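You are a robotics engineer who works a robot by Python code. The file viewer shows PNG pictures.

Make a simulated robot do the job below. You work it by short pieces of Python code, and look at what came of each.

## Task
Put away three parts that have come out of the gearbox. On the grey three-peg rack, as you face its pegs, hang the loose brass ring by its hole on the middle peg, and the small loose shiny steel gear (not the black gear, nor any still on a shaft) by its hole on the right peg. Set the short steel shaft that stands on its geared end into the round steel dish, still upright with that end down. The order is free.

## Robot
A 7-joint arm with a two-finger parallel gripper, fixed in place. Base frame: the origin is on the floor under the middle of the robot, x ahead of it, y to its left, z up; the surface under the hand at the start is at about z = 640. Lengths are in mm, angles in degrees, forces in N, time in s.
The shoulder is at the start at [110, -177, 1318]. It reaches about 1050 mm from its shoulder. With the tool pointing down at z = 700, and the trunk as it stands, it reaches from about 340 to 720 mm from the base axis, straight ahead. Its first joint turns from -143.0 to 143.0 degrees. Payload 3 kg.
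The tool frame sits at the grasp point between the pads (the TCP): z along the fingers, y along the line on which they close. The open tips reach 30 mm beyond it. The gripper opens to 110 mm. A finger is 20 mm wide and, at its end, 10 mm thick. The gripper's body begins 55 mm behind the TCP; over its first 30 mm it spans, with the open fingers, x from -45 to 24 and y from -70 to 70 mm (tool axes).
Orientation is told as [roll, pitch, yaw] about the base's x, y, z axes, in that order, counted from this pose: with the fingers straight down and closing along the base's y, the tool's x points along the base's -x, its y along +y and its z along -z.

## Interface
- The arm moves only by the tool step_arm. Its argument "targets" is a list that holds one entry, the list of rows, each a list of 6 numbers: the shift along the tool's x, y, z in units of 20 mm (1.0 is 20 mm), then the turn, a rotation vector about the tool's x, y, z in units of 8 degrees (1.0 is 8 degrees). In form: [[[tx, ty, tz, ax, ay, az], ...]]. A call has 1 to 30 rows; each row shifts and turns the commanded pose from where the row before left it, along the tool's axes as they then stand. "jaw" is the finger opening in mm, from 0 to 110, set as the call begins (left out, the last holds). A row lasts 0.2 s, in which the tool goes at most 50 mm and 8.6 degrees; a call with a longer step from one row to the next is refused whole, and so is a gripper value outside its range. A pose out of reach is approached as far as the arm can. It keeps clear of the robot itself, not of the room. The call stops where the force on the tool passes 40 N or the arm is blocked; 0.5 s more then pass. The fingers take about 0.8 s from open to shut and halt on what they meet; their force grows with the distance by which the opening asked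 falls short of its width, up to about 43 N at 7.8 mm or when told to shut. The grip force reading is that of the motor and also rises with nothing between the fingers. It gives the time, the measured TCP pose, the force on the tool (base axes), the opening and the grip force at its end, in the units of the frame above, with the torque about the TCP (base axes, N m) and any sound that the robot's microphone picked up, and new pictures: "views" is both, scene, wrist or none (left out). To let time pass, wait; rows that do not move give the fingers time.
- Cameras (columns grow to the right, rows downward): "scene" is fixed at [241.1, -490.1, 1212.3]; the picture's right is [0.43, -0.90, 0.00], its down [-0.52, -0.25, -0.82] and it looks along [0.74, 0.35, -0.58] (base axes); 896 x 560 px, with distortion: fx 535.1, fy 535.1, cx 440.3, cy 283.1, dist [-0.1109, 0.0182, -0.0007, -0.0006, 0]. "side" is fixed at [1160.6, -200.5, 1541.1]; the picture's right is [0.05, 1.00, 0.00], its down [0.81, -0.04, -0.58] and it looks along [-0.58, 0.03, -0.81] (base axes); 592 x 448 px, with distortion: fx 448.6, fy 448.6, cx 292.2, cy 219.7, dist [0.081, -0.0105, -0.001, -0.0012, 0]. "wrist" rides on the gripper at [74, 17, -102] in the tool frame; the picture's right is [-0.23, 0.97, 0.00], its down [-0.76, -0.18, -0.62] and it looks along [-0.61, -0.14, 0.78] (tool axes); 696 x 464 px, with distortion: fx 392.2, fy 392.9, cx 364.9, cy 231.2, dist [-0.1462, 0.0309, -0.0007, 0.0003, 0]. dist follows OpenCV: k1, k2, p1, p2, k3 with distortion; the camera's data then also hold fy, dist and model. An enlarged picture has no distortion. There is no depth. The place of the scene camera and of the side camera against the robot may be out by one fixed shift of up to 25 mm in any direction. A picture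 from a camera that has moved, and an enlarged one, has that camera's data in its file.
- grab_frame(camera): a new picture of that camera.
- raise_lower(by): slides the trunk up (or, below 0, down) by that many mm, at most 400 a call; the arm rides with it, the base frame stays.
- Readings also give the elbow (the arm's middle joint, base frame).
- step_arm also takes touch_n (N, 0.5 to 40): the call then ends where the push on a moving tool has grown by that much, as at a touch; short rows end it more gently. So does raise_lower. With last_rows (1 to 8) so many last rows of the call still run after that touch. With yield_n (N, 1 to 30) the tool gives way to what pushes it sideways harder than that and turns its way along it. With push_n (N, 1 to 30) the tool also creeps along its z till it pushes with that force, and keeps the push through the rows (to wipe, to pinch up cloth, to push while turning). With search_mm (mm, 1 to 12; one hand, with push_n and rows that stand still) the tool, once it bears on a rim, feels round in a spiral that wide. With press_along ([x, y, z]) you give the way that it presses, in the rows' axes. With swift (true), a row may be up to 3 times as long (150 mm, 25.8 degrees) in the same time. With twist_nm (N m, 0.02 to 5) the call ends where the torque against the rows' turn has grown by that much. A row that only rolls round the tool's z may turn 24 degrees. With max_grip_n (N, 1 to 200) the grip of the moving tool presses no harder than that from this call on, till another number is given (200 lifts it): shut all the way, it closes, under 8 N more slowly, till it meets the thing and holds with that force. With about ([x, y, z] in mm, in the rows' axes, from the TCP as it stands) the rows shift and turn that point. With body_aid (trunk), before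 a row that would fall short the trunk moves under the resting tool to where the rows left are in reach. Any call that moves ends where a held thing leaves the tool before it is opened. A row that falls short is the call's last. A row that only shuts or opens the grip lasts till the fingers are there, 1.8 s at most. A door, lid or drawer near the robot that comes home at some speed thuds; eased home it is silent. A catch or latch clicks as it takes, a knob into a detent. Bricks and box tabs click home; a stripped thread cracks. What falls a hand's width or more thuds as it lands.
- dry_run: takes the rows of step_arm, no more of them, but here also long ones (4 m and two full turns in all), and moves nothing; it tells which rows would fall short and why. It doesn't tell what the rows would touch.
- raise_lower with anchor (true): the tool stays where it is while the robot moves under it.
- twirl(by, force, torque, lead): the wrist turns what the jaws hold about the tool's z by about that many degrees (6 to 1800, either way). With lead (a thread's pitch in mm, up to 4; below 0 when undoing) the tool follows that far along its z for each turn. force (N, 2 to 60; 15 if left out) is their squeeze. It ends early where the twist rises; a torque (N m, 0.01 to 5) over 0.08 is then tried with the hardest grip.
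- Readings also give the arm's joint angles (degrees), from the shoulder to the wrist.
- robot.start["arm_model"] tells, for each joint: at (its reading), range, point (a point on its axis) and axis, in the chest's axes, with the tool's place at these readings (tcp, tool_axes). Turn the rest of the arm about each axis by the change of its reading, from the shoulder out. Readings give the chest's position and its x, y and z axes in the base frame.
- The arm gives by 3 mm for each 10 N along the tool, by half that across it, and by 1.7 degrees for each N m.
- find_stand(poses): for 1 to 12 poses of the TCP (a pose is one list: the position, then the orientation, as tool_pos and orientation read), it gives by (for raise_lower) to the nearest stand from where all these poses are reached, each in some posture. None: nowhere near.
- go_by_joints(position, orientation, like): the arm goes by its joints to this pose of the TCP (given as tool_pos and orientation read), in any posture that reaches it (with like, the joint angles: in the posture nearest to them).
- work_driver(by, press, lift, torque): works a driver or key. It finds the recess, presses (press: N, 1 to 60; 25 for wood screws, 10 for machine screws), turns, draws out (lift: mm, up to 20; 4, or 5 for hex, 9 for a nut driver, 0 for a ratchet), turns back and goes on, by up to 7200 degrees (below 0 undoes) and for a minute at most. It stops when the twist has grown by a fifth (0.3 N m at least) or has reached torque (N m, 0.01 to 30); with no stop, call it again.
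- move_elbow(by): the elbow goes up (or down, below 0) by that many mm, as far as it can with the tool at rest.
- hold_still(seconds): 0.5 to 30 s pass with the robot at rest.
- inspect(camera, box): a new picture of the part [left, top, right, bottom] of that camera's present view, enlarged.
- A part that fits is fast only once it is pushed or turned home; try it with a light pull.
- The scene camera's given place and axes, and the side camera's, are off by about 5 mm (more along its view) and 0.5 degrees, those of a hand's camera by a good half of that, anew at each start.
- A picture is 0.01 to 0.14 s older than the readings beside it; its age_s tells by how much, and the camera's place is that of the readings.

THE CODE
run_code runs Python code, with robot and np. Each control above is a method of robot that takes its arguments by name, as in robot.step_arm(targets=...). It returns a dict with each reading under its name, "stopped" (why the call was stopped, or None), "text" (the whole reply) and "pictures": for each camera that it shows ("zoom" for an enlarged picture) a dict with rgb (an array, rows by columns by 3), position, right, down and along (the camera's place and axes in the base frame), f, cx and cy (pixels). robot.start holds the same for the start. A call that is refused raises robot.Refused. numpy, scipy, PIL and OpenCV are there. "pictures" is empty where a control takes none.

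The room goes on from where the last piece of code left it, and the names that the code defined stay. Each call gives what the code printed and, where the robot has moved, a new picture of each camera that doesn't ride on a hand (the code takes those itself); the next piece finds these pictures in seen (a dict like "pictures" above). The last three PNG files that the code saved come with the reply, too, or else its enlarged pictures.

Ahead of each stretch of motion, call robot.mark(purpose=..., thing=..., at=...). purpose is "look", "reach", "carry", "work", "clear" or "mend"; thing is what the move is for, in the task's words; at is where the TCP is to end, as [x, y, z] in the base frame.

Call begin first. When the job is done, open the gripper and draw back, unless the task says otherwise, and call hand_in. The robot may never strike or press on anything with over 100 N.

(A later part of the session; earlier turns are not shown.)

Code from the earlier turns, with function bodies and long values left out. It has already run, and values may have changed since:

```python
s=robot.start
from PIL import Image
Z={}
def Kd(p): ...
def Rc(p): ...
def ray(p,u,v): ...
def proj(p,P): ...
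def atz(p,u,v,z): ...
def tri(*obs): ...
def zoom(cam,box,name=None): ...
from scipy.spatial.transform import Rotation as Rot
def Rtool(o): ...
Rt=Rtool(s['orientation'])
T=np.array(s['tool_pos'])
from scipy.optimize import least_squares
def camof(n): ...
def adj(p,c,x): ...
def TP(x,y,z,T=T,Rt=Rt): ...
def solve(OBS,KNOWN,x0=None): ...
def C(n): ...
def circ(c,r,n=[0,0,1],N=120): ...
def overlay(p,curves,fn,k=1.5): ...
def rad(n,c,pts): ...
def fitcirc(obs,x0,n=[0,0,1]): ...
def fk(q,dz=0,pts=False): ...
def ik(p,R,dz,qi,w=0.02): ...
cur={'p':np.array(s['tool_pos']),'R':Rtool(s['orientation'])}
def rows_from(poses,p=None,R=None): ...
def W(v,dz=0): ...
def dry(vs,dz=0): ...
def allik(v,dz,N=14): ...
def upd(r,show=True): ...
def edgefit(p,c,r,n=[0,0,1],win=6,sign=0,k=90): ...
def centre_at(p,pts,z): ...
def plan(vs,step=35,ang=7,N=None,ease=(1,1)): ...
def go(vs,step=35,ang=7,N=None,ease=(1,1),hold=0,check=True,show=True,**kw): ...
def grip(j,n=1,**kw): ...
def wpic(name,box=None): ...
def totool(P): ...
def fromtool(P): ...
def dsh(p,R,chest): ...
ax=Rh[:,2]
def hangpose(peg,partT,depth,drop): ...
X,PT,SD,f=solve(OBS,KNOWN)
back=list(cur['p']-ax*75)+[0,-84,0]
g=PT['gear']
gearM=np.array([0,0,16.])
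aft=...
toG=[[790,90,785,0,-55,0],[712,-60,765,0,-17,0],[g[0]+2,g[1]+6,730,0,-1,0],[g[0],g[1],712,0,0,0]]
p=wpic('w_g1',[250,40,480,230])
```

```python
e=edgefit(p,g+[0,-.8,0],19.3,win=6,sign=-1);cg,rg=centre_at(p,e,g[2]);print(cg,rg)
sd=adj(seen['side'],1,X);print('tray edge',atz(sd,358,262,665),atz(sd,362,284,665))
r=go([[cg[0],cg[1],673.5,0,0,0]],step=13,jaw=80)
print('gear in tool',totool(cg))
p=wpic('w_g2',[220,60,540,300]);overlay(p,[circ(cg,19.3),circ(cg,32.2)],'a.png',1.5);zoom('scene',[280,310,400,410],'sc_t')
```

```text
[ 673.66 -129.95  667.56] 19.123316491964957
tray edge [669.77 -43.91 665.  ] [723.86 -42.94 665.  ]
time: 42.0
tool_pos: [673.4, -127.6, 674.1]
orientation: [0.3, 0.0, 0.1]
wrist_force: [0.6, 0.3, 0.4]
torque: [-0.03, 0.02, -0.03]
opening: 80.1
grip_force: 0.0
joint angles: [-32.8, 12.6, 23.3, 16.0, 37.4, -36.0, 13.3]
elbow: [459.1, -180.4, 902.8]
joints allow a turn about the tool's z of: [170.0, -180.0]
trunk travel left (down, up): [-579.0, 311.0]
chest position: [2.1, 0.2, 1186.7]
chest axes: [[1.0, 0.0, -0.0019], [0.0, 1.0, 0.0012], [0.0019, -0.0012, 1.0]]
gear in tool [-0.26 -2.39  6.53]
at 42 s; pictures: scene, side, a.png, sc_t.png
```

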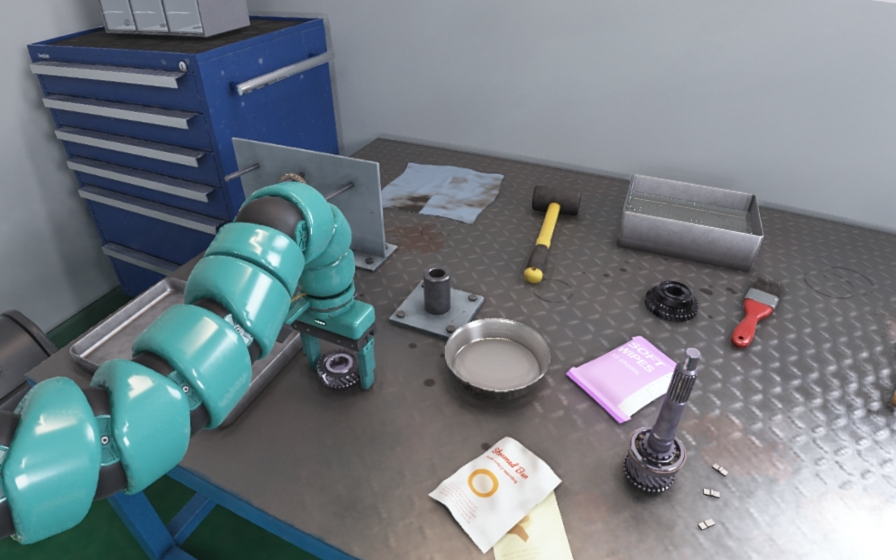

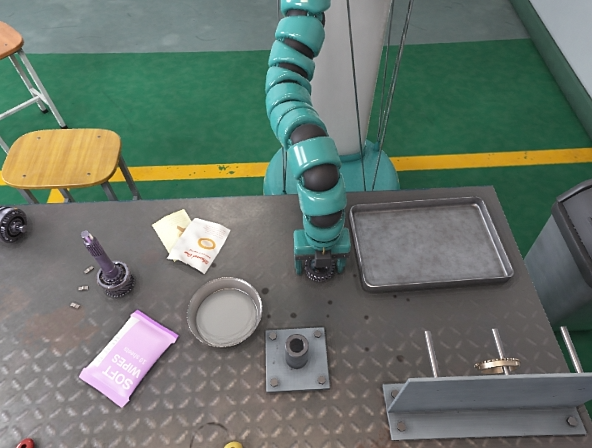

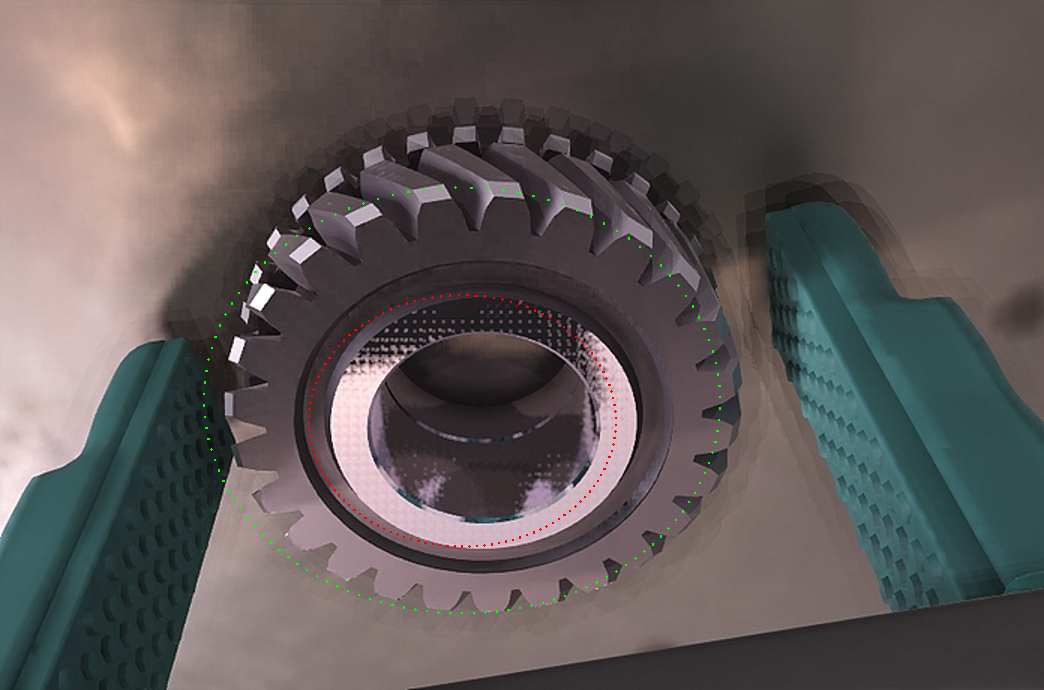

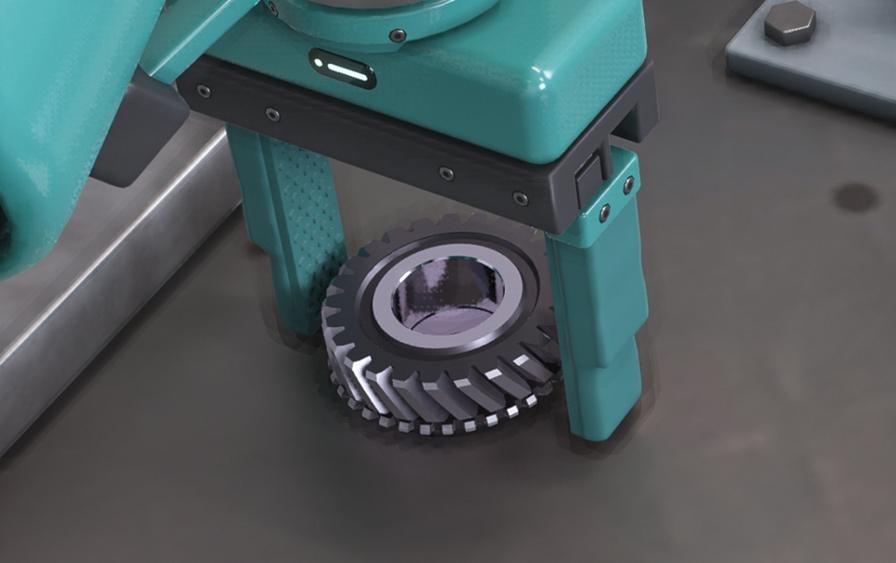

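```python
def gear_in_tool(name,guess):
    p=wpic(name,[220,60,540,300]);c=fromtool(guess)
    for win in(22,6):
        e=edgefit(p,c,19.2,n=cur['R'][:,2],win=win,sign=-1)
        o=p['position'];Q=[]
        for u,v in e:
            o,d=ray(p,u,v);o=totool(o);d=cur['R'].T@d;Q.append((o+d*(guess[2]-o[2])/d[2])[:2])
        Q=np.array(Q);f=least_squares(lambda x:np.linalg.norm(Q-x[:2],axis=1)-x[2],[*Q.mean(0),19.2],loss='cauchy',f_scale=.15);c=fromtool([*f.x[:2],guess[2]])
    return f.x
print(gear_in_tool('w_g2',[0,0,6.5]))
r=grip(0,max_grip_n=15)
print(gear_in_tool('w_g3',[0,0,6.5]));Image.fromarray(Z['w_g3']['rgb']).save('a.png')
```

```text
[-1.1   0.09 19.3 ]
time: 44.0
tool_pos: [673.2, -127.8, 674.0]
orientation: [0.2, 0.0, 0.2]
wrist_force: [-1.6, -0.8, -0.7]
mean force: [0.06, -0.03, -0.06]
torque: [-0.11, 0.02, 0.03]
opening: 65.5
grip_force: 12.3
joint angles: [-32.8, 12.6, 23.3, 16.0, 37.2, -36.0, 13.3]
elbow: [459.1, -180.4, 902.8]
joints allow a turn about the tool's z of: [170.0, -180.0]
trunk travel left (down, up): [-579.0, 311.0]
chest position: [2.0, 0.3, 1186.7]
chest axes: [[1.0, 0.0, -0.0019], [0.0, 1.0, 0.0012], [0.0019, -0.0012, 1.0]]
[ 0.68 -1.01 18.97]
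at 44 s; pictures: scene, side, a.png
```

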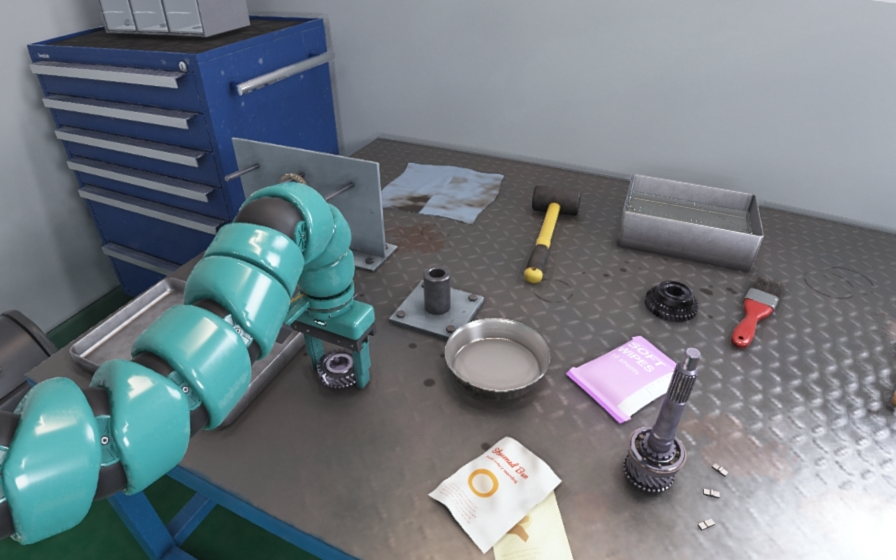

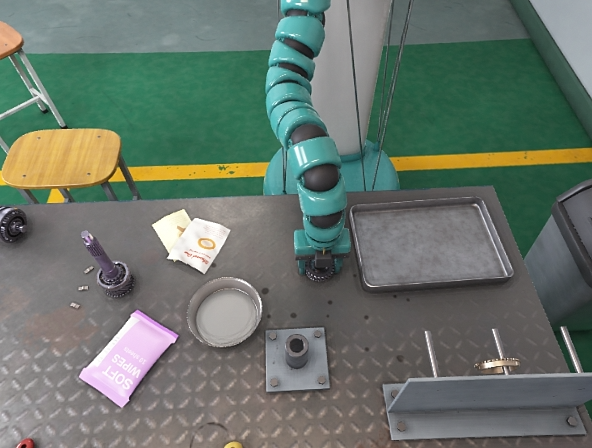

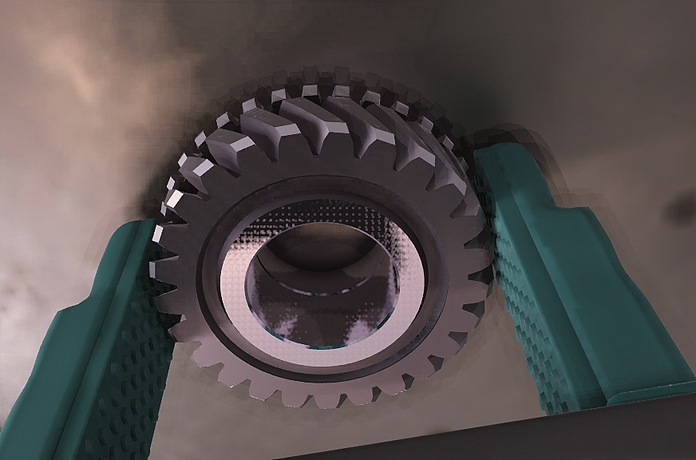

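```python
print(gear_in_tool('w_g3',[0.6,-1,6.5]))
r=grip(0,max_grip_n=26)
print(gear_in_tool('w_g4',[0.6,-1,6.5]));Image.fromarray(Z['w_g4']['rgb']).save('a.png')
gearM=np.array([0.7,-.5,18.])
for dz in(0,-25):
    print(dz,dry([[g[0]+2,g[1]+2,700,0,0,0],[730,-70,770,0,-30,0],[800,0,800,0,-68,0],hangpose('pegR',gearM,-30,0)]+[list(np.array(hangpose('pegR',gearM,d,k))-[0,0,dz,0,0,0]) for d,k in[(-30,0),(50,0),(50,10)]]))
```

```text
[ 0.68 -1.01 18.97]
time: 44.5
tool_pos: [673.4, -127.6, 674.0]
orientation: [0.2, 0.1, 0.1]
wrist_force: [-0.6, -0.3, 0.3]
mean force: [-0.93, -0.44, -0.16]
torque: [-0.01, 0.01, -0.02]
opening: 65.4
grip_force: 25.4
joint angles: [-32.9, 12.6, 23.2, 16.0, 37.1, -36.0, 13.2]
elbow: [460.4, -176.5, 907.3]
joints allow a turn about the tool's z of: [170.0, -180.0]
trunk travel left (down, up): [-579.0, 311.0]
chest position: [2.1, 0.2, 1186.7]
chest axes: [[1.0, -0.0001, -0.0019], [0.0001, 1.0, 0.0012], [0.0019, -0.0012, 1.0]]
[ 0.67 -1.13 18.97]
0 every row is in reach
-25 every row is in reach
at 45 s; pictures: scene, side, a.png
```

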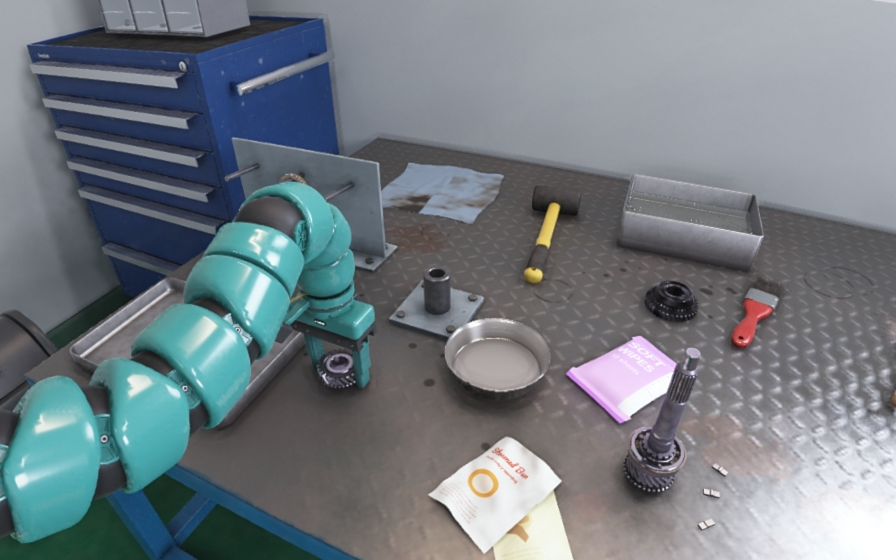

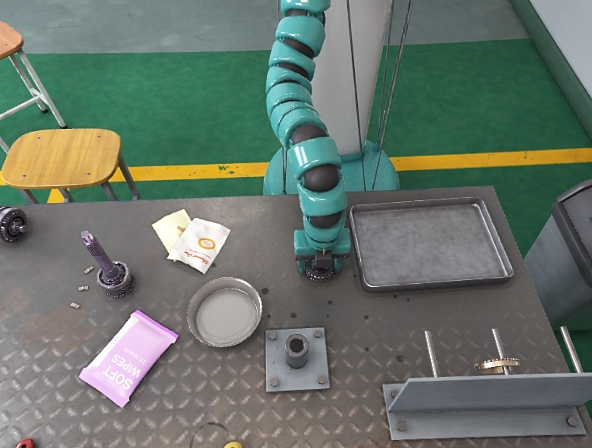

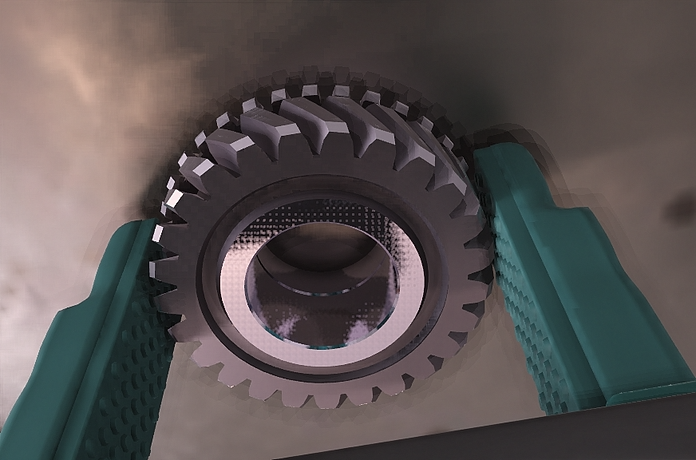

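```python
robot.mark(purpose='carry',thing='small shiny steel gear',at=[float(a) for a in hangpose('pegR',gearM,50,9)[:3]])
r=go([[cur['p'][0]+1,cur['p'][1]+1,690,0,0,0],[684,-119,712,0,-5,0]],step=15,ease=(1,.5))
print(gear_in_tool('w_g4',[0.6,-1,6.5]));Image.fromarray(Z['w_g4']['rgb']).save('a.png')
```

```text
time: 46.0
tool_pos: [683.3, -119.5, 710.0]
orientation: [0.0, -4.9, -0.4]
wrist_force: [-0.2, 0.8, -5.1]
torque: [-0.02, -0.02, -0.01]
opening: 65.3
grip_force: 25.1
joint angles: [-30.9, 12.2, 23.6, 18.6, 39.0, -36.9, 18.1]
elbow: [457.5, -184.4, 916.8]
joints allow a turn about the tool's z of: [160.0, -190.0]
trunk travel left (down, up): [-579.0, 311.0]
chest position: [2.4, 0.2, 1186.7]
chest axes: [[1.0, 0.0, -0.0022], [0.0, 1.0, 0.0013], [0.0022, -0.0013, 1.0]]
[-2.09  0.21 19.22]
at 46 s; pictures: scene, side, a.png
```

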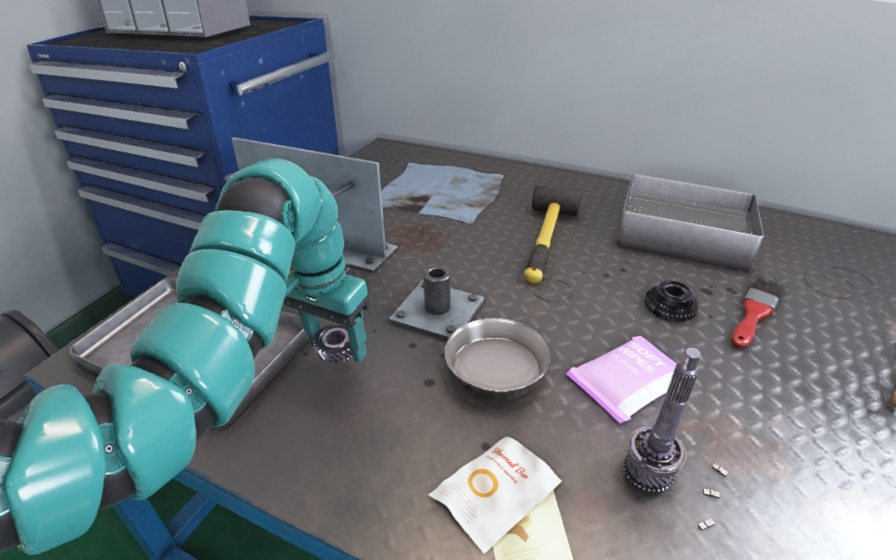

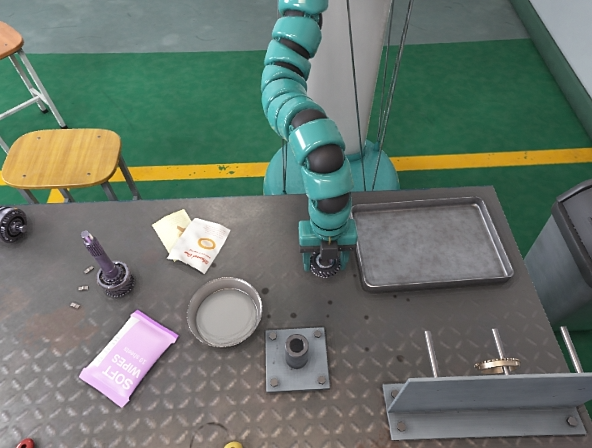

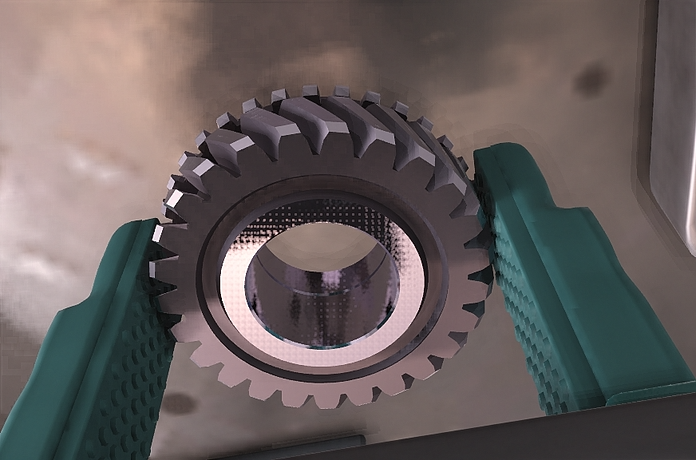

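```python
w0=s['pictures']['wrist'];camT=dict(position=Rt.T@(w0['position']-T),right=Rt.T@w0['right'],down=Rt.T@w0['down'],along=Rt.T@w0['along']);print(camT)
def intool(name):
    q=dict(Z[name]);q.update(camT);return adj(q,2,X)
def gear_in_tool(name,guess,new=True):
    if new: wpic(name,[220,60,540,300])
    p=intool(name);c=np.array(guess,float)
    for win in(14,5):
        e=edgefit(p,c,19.2,win=win,sign=-1);c,rr=centre_at(p,e,guess[2])
    return c,rr
for n in['w_g2','w_g3','w_g4']: print(gear_in_tool(n,[0,0,6.5],False))
gearM=np.r_[gear_in_tool('w_g4',[0,0,6.5],False)[0][:2],18.5]
pre=hangpose('pegR',gearM,-28,0);print(pre)
r=go([[735,-65,765,0,-32,0],[800,2,800,0,-68,0],pre],step=25,ang=6.5,ease=(1,1.5))
print(gear_in_tool('w_g5',[0,0,6.5]));Image.fromarray(Z['w_g5']['rgb']).save('a.png')
zoom('scene',[270,150,390,250],'sc_p2');zoom('side',[380,280,490,390],'si_p2')
```

```text
{'position': array([  73.71,   18.95, -101.34]), 'right': array([-0.23,  0.97,  0.  ]), 'down': array([-0.76, -0.18, -0.62]), 'along': array([-0.61, -0.14,  0.78])}
(array([0.68, 0.63, 6.5 ]), np.float64(19.073915482665154))
(array([0.48, 0.55, 6.5 ]), np.float64(19.080337760799495))
(array([0.5 , 0.55, 6.5 ]), np.float64(19.08789756688964))
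[np.float64(838.847153187393), np.float64(25.62401709292398), np.float64(804.7905285321528), 0, -84, 0]
time: 49.4
tool_pos: [839.4, 24.8, 805.5]
orientation: [1.8, -84.4, -1.6]
wrist_force: [0.1, -0.6, -4.3]
torque: [-0.02, 0.09, 0.06]
opening: 65.3
grip_force: 25.0
joint angles: [-57.8, 10.1, 22.7, 12.1, -43.2, -9.9, 83.0]
elbow: [408.0, -70.4, 840.4]
joints allow a turn about the tool's z of: [110.0, -350.0]
trunk travel left (down, up): [-571.0, 319.0]
chest position: [1.6, 0.1, 1175.5]
chest axes: [[1.0, 0.0001, -0.0021], [-0.0001, 1.0, 0.0007], [0.0021, -0.0007, 1.0]]
(array([-2.16, -0.28,  6.5 ]), np.float64(18.852823791807424))
at 49 s; pictures: scene, side, a.png, sc_p2.png, si_p2.png
```

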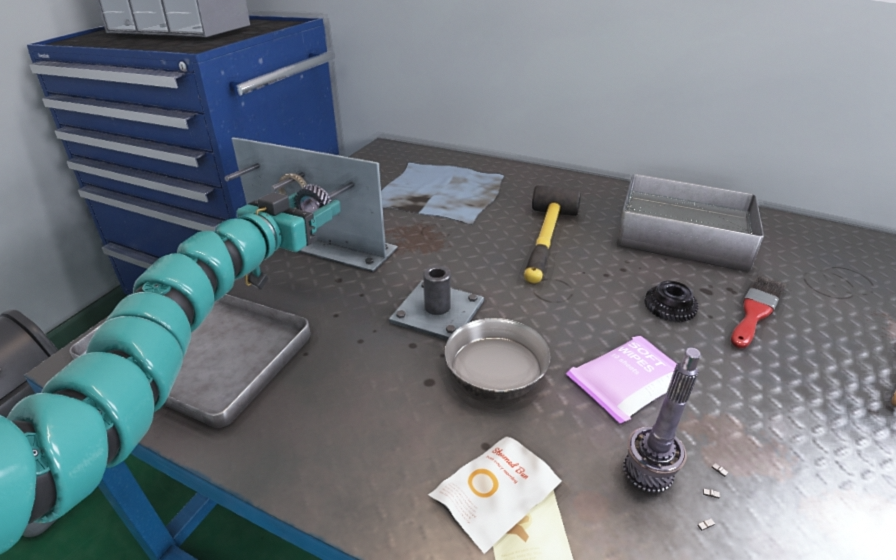

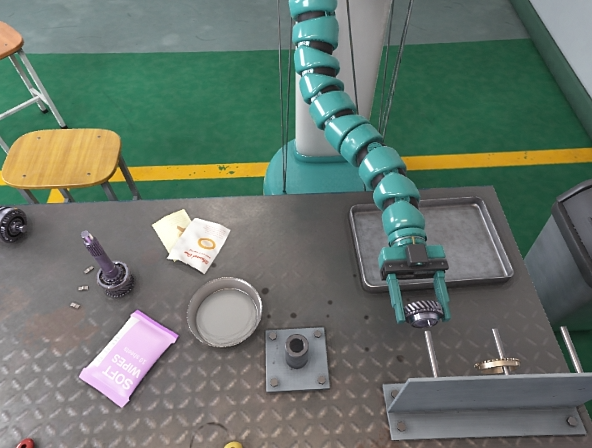

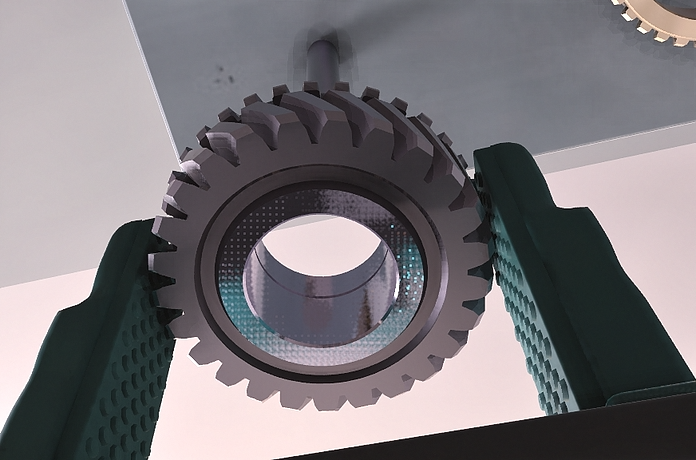

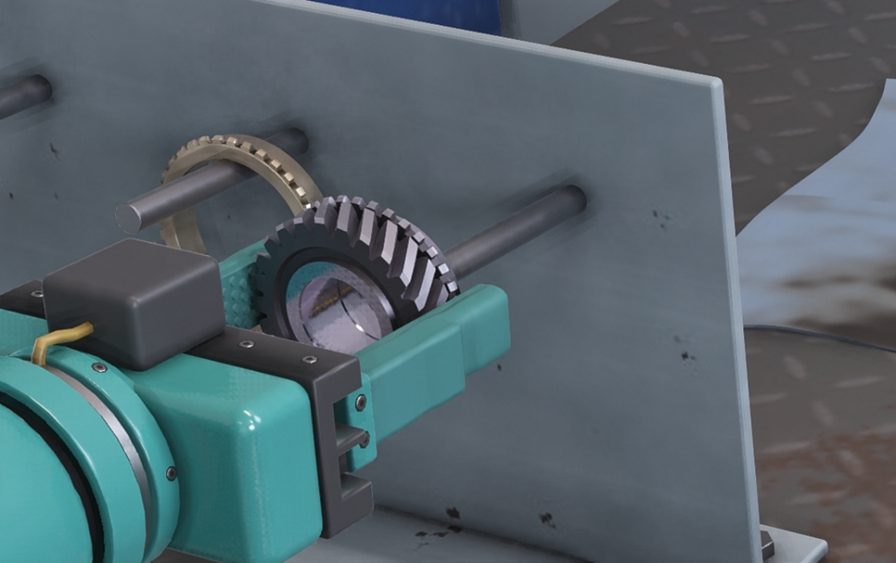

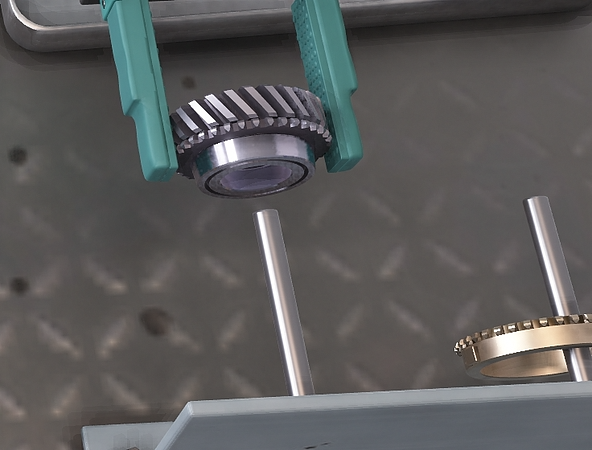

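```python
def fitgear(name,circs):
    p=intool(name)
    def res(x):
        Rg=Rot.from_rotvec([np.radians(x[3]),np.radians(x[4]),0]).as_matrix();n=Rg[:,2];r=[]
        for dz,rr,pts in circs:
            c=x[:3]+n*dz
            for u,v in pts:
                o,d=ray(p,u,v);Q=o+d*np.dot(c-o,n)/np.dot(d,n);r.append(np.linalg.norm(Q-c)-rr)
        return np.r_[r,(x[2]-6.5)*.3,x[3]*.1]
    f=least_squares(res,[0,0,6.5,0,0]);return f.x,f.fun
print(fitgear('w_g4',[(0,14.4,[(245,285),(400,283),(322,223),(320,350)]),(0,23.3,[(196,282),(448,278),(320,174),(320,382)]),(26.7,14,[(322,271),(273,243),(375,238)])]))
print(fitgear('w_g5',[(0,14.4,[(243,283),(400,282),(322,214),(320,350)]),(0,23.3,[(194,280),(448,275),(320,164),(320,383)]),(26.7,14,[(320,276),(264,243),(383,238)])]))
print('tip in tool',totool(PT['pegR']),'base',totool(PT['pegR']+ax*85))
print('base px pred',proj(C('w_g5'),PT['pegR']+ax*85))
print('side pred',proj(C('si_p2'),[fromtool([-1,.5,33]),PT['pegR']]),'scene pred',proj(C('sc_p2'),[fromtool([.5,.5,6.5])]))
```

```text
(array([ 1.26,  0.8 ,  5.42, -0.48,  0.79]), array([-0.12,  0.01, -0.09,  0.48, -0.01, -0.12,  0.33,  0.38,  0.45, -1.16, -1.08, -0.32, -0.05]))
(array([ 2.38,  0.84,  5.3 ,  0.08, -3.86]), array([-0.02,  0.12,  0.02,  0.47,  0.09, -0.05,  0.19, -0.08, -0.11, -0.08, -0.07, -0.36,  0.01]))
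tip in tool [ 1.59  1.21 46.02] base [  2.19   0.9  131.02]
base px pred [[322.34  57.06]]
side pred [[258.95 179.29]
 [265.48 212.26]] scene pred [[340.33 322.68]]
at 49 s; pictures: none, as the robot has not moved
```

```python
gearM=np.array([1.2,.7,18.5])
r=go([hangpose('pegR',gearM,15,0),hangpose('pegR',gearM,53,2)],step=13)
print('peg rel. gear',totool(PT['pegR']+ax*53)-gearM)
if r['stopped'] is None:
    r=go([hangpose('pegR',gearM,53,10)],N=4,touch_n=3,hold=2)
    print('peg rel. gear',totool(PT['pegR']+ax*53)-gearM)
zoom('wrist',[220,60,540,300],'w_g6');zoom('scene',[270,150,390,250],'sc_p2');zoom('side',[380,300,490,410],'si_p2')
```

```text
time: 51.6
tool_pos: [919.9, 26.9, 795.0]
orientation: [-2.2, -83.6, 1.9]
wrist_force: [-0.3, -0.3, -3.2]
torque: [0.02, 0.08, 0.06]
opening: 65.3
grip_force: 24.5
joint angles: [-25.0, 18.8, 2.7, 4.5, -109.6, -7.1, 116.2]
elbow: [484.0, -31.9, 877.6]
joints allow a turn about the tool's z of: [50.0, -330.0]
trunk travel left (down, up): [-571.0, 319.0]
chest position: [3.0, -0.5, 1177.2]
chest axes: [[1.0, -0.0001, -0.0026], [0.0001, 1.0, 0.0006], [0.0026, -0.0006, 1.0]]
peg rel. gear [-2.08 -1.33 -0.63]
time: 53.6
tool_pos: [916.7, 24.4, 789.0]
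orientation: [-0.7, -84.2, 1.0]
wrist_force: [0.8, 0.1, -4.0]
mean force: [-0.18, -0.05, -3.74]
torque: [-0.01, 0.04, -0.01]
opening: 65.3
grip_force: 24.4
joint angles: [-22.8, 18.7, 1.5, 4.3, -116.0, -7.3, 121.4]
elbow: [484.4, -36.5, 870.0]
joints allow a turn about the tool's z of: [50.0, -330.0]
trunk travel left (down, up): [-571.0, 319.0]
chest position: [2.9, -0.5, 1177.2]
chest axes: [[1.0, 0.0, -0.0026], [0.0, 1.0, 0.0006], [0.0026, -0.0006, 1.0]]
peg rel. gear [-8.19  0.96  1.96]
at 54 s; pictures: scene, side, w_g6.png, sc_p2.png, si_p2.png
```

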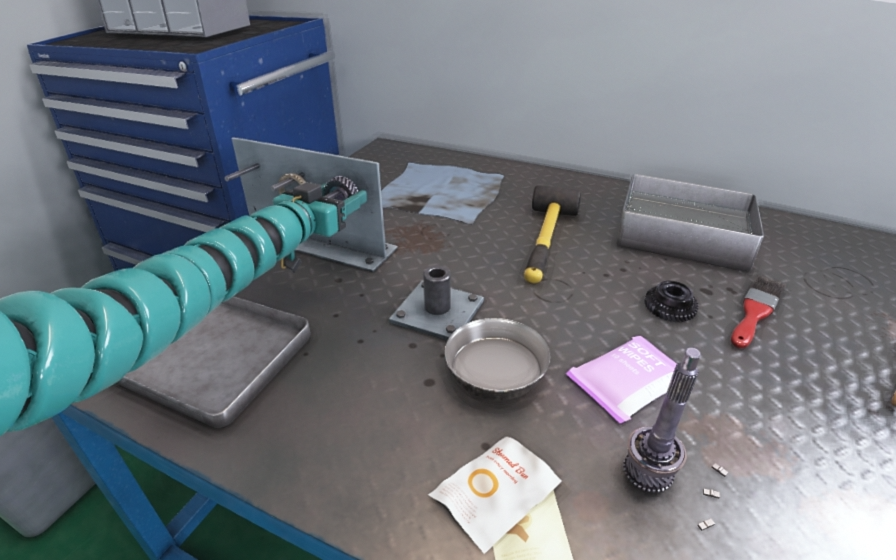

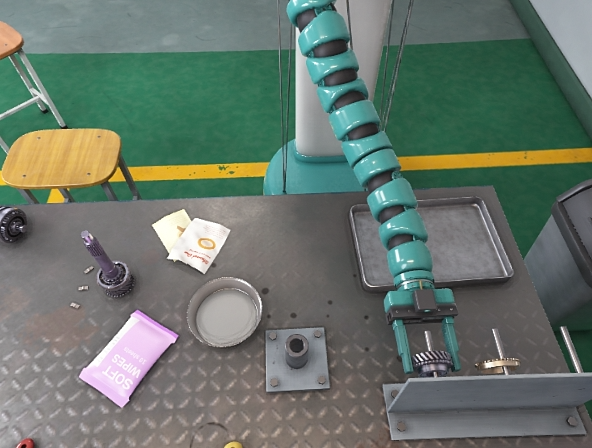

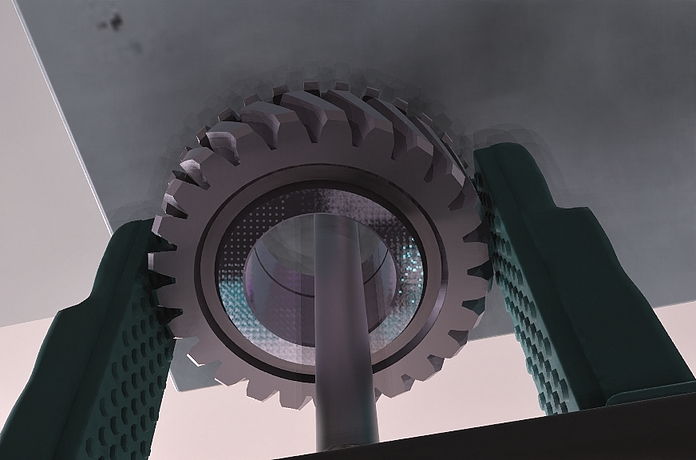

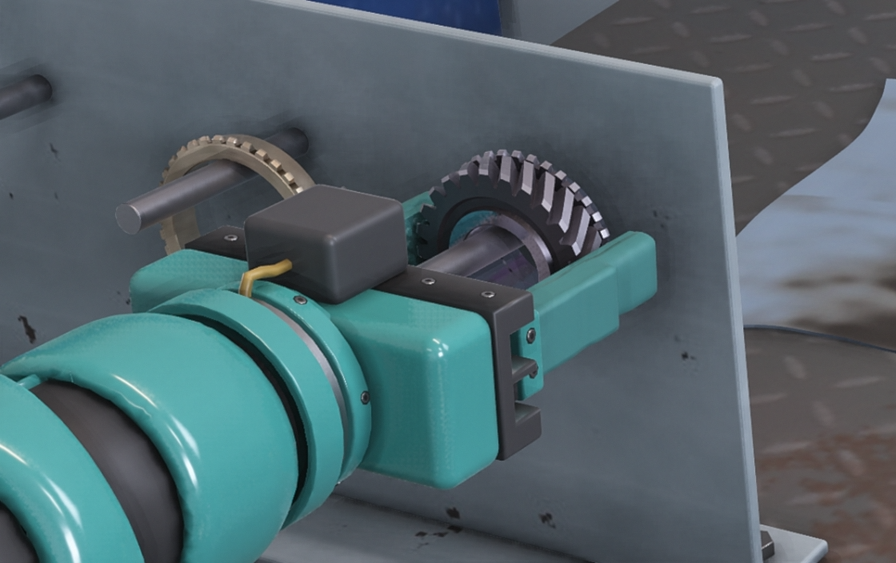

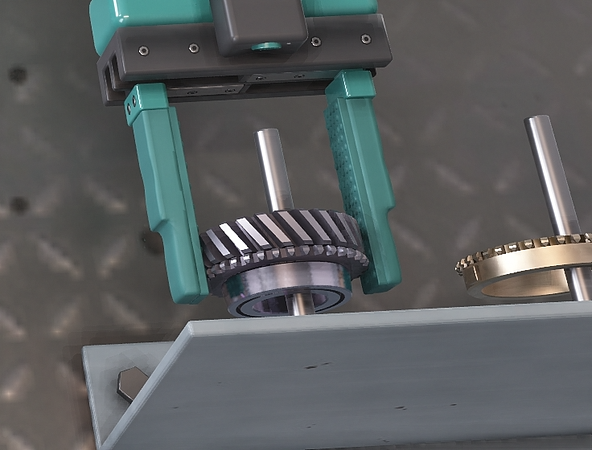

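```python
back=list(cur['p']-ax*82+[0,1,0])+[0,-84,0]
robot.mark(purpose='clear',thing='small shiny steel gear',at=[float(a) for a in back[:3]])
r=grip(84,max_grip_n=200)
r=go([back],step=22)
zoom('wrist',[220,30,540,270],'w_g6');zoom('scene',[270,150,390,250],'sc_p2')
dish,_=fitcirc([(C('sc_dish'),[(365,355),(550,229),(746,368),(560,492),(420,447),(690,457),(690,275),(420,262)]),(C('si_dish'),[(59,165),(190,40),(302,140),(175,265),(100,240),(265,67),(100,78)])],[776,-330,680,75]);print(dish,_)
print(fitcirc([(C('sc_dish'),[(394,400),(550,298),(710,410),(440,326),(660,338)]),(C('si_dish'),[(88,175),(190,77),(287,160),(120,106),(260,103)])],[776,-330,650,63]))
sh=PT['shaft']
for yaw in(0,-20,-35):
    toS=[[795,-90,850,0,-55,0],[770,-330,895,0,-18,yaw*.6],[705,-520,900,0,-2,yaw],[sh[0],sh[1],885,0,0,yaw]]
    aft=[[sh[0],sh[1],808,0,0,yaw],[sh[0],sh[1],850,0,0,yaw],[735,-455,875,0,0,yaw],[dish[0],dish[1],865,0,0,yaw],[dish[0],dish[1],808,0,0,yaw],[dish[0],dish[1],900,0,0,yaw]]
    print([dsh(*W(v),1177) for v in toS+aft],dry(toS+aft))
```

```text
time: 54.3
tool_pos: [916.6, 24.2, 789.3]
orientation: [-0.4, -84.0, 0.7]
wrist_force: [0.7, -0.7, -0.5]
mean force: [-0.31, 0.16, -1.66]
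torque: [-0.02, -0.02, -0.02]
opening: 84.5
grip_force: 0.1
joint angles: [-22.8, 18.7, 1.5, 4.3, -115.8, -7.3, 121.3]
elbow: [482.3, -36.4, 868.8]
joints allow a turn about the tool's z of: [50.0, -330.0]
trunk travel left (down, up): [-571.0, 319.0]
chest position: [2.5, -0.6, 1177.2]
chest axes: [[1.0, 0.0, -0.0022], [0.0, 1.0, 0.0006], [0.0022, -0.0006, 1.0]]
time: 56.3
tool_pos: [834.8, 24.0, 795.2]
orientation: [-2.4, -84.4, 2.2]
wrist_force: [0.0, -0.6, 0.0]
torque: [-0.03, 0.0, 0.0]
opening: 84.5
grip_force: 0.0
joint angles: [-17.7, 11.0, -4.3, 15.4, -72.0, -8.1, 64.6]
elbow: [396.4, -43.5, 806.3]
joints allow a turn about the tool's z of: [100.0, -350.0]
trunk travel left (down, up): [-571.0, 319.0]
chest position: [2.3, -0.7, 1177.0]
chest axes: [[1.0, 0.0, -0.0018], [0.0, 1.0, 0.0007], [0.0018, -0.0007, 1.0]]
[ 775.6 -331.2  681.5   74.8] [-0.8  1.2  0.9  1.4  1.3 -1.5  0.8 -0.5  0.9  0.3  0.4 -0.  -2.  -1.1 -1.5]
(array([ 776.2, -331.4,  651.8,   63.5]), array([-0.5,  1.4,  1.3, -0.1, -1.8, -1.4,  0.6,  0.7,  0.5, -0.6]))
[456, 521, 583, 596, 603, 598, 587, 587, 593, 585] every row is in reach
[456, 520, 582, 596, 603, 598, 587, 587, 593, 585] every row is in reach
[456, 520, 582, 596, 603, 598, 587, 587, 593, 585] every row is in reach
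at 56 s; pictures: scene, side, w_g6.png, sc_p2.png
```

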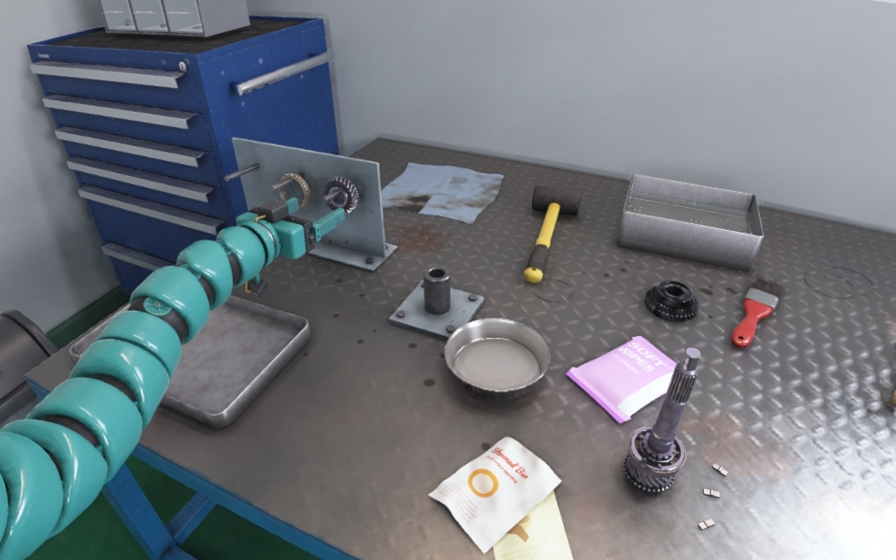

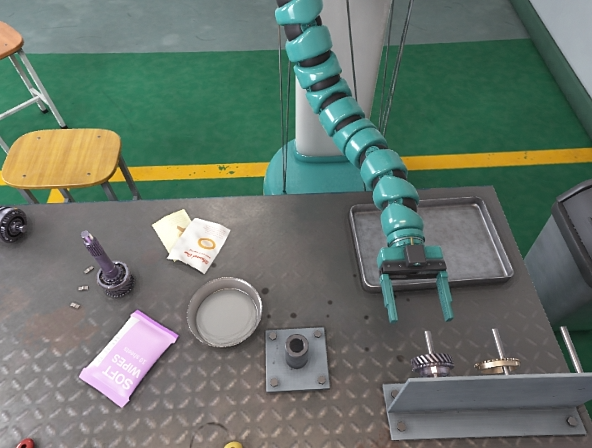

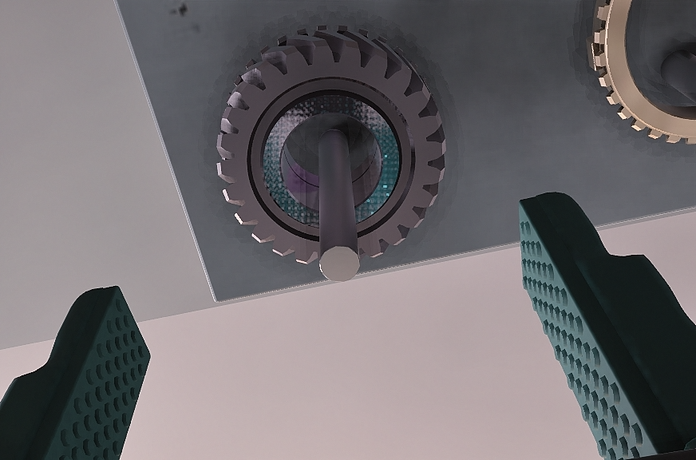

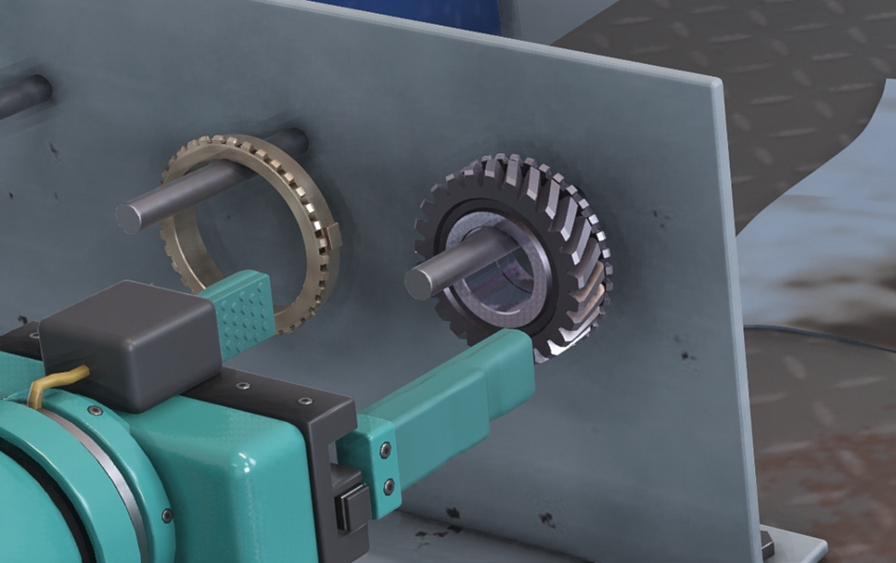

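```python
robot.mark(purpose='reach',thing='short steel shaft',at=[float(sh[0]),float(sh[1]),807])
toS=[[824,-60,825,0,-67,0],[808,-230,880,0,-32,0],[748,-440,903,0,-7,0],[692,-553,898,0,0,0],[sh[0],sh[1],884,0,0,0]]
pl=plan(toS,step=40,ang=7.5);print(len(pl),[dsh(p,R,1177) for p,R in pl])
r=go(toS,step=40,ang=7.5,jaw=60)
p=wpic('w_s1',[240,40,520,300]);overlay(p,[circ(sh,7.5),circ(sh-[0,0,22],12),circ([sh[0],sh[1],694],33)],'a.png',1.5);zoom('scene',[620,250,780,420],'sc_t')
```

```text
19 [541, 521, 499, 484, 477, 478, 486, 497, 510, 522, 534, 546, 558, 568, 578, 587, 594, 595, 596]
time: 61.2
tool_pos: [686.4, -563.5, 880.6]
orientation: [0.3, 0.0, 0.3]
wrist_force: [-0.4, 0.9, 0.3]
torque: [-0.03, -0.03, -0.01]
opening: 60.4
grip_force: 0.1
joint angles: [48.6, 31.5, -10.1, 1.9, 1.8, -33.9, -28.4]
elbow: [492.8, -456.9, 1132.5]
joints allow a turn about the tool's z of: [210.0, -140.0]
trunk travel left (down, up): [-561.0, 329.0]
chest position: [2.9, -3.7, 1175.1]
chest axes: [[1.0, 0.0001, -0.002], [-0.0001, 1.0, 0.0028], [0.002, -0.0028, 1.0]]
at 61 s; pictures: scene, side, a.png, sc_t.png
```

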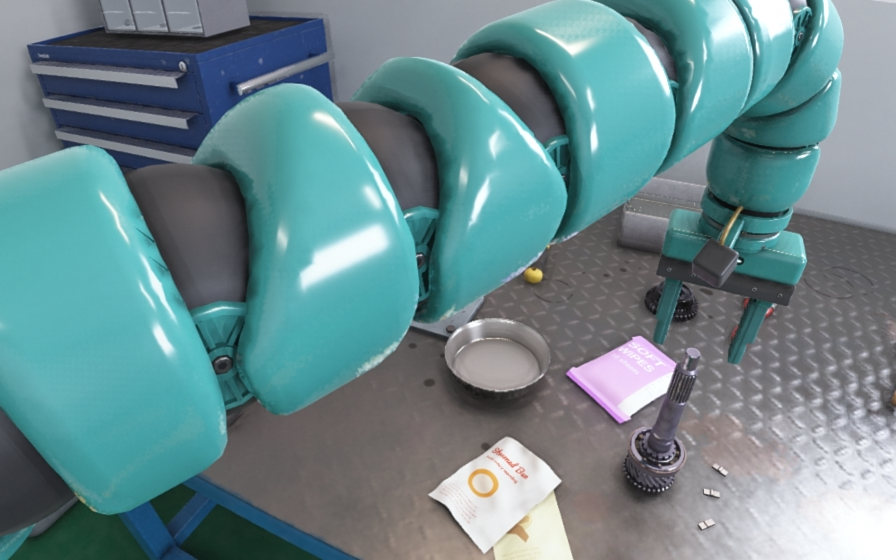

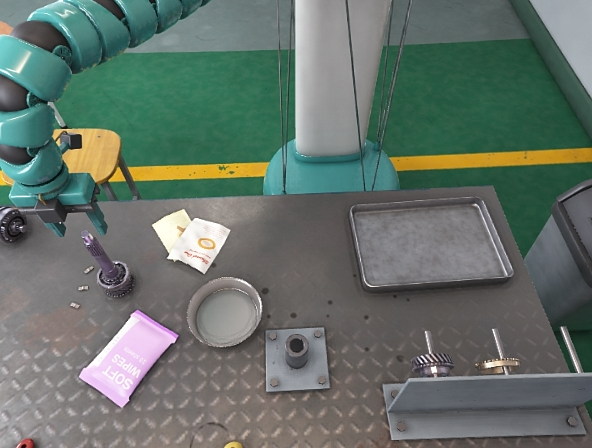

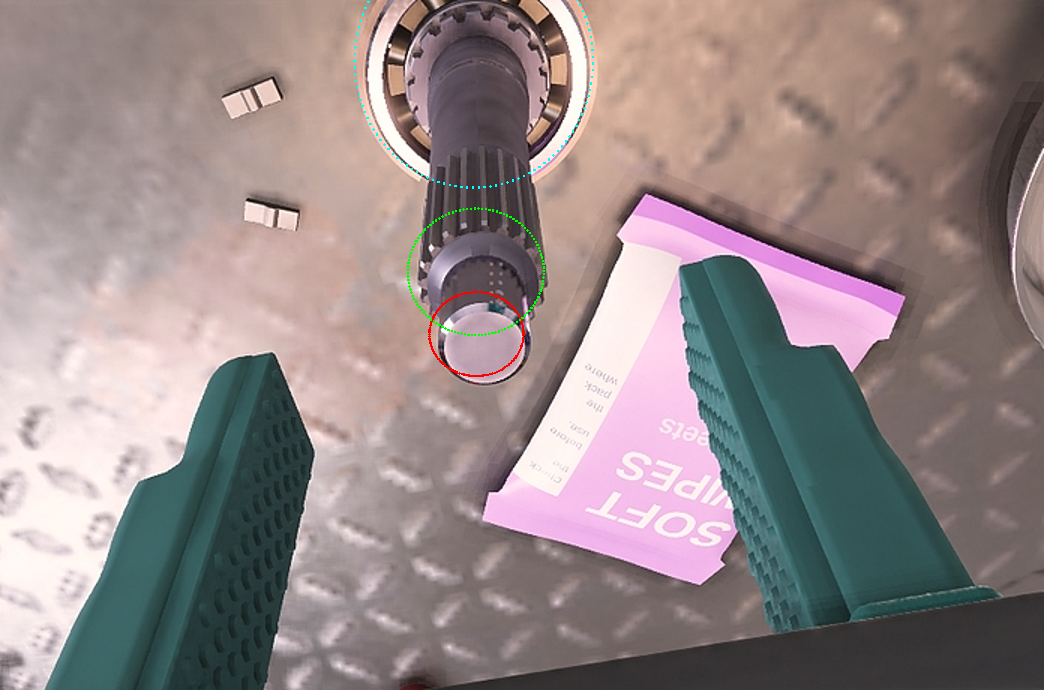

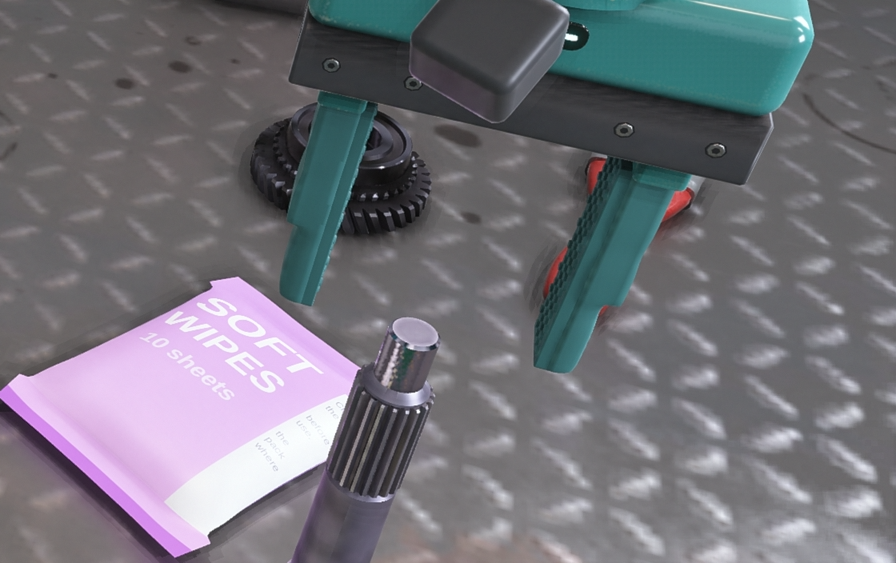

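```python
st=atz(p,484/1.5,345/1.5,sh[2]);print(st,totool(st))
pt=intool('w_s1');print(atz(pt,484/1.5,345/1.5,cur['p'][2]-sh[2]))
sxy=(st[:2]*2+sh[:2])/3
r=go([[sxy[0],sxy[1],808,0,0,0]],step=17,jaw=50)
p=wpic('w_s2',[240,40,520,300]);pt=intool('w_s2')
overlay(pt,[circ([0,0,z],rr) for z,rr in[(0,12),(25,12),(114,33)]],'a.png',1.5);zoom('scene',[620,290,780,460],'sc_t');zoom('side',[30,170,170,310],'si_t')
```

```text
[ 687.14 -563.24  844.64] [-0.74  0.06 35.96]
[ 0.9   0.5  35.96]
time: 63.3
tool_pos: [687.8, -563.8, 809.6]
orientation: [0.1, -0.1, -0.2]
wrist_force: [-1.0, -2.1, 1.4]
torque: [0.06, -0.02, -0.03]
opening: 50.3
grip_force: 0.2
joint angles: [36.9, 30.6, -2.2, -0.9, 0.2, -29.3, -32.2]
elbow: [505.8, -446.7, 1100.7]
joints allow a turn about the tool's z of: [200.0, -140.0]
trunk travel left (down, up): [-575.0, 315.0]
chest position: [1.5, -4.4, 1182.6]
chest axes: [[1.0, 0.0004, -0.0021], [-0.0004, 1.0, 0.0027], [0.0021, -0.0027, 1.0]]
at 63 s; pictures: scene, side, a.png, sc_t.png, si_t.png
```

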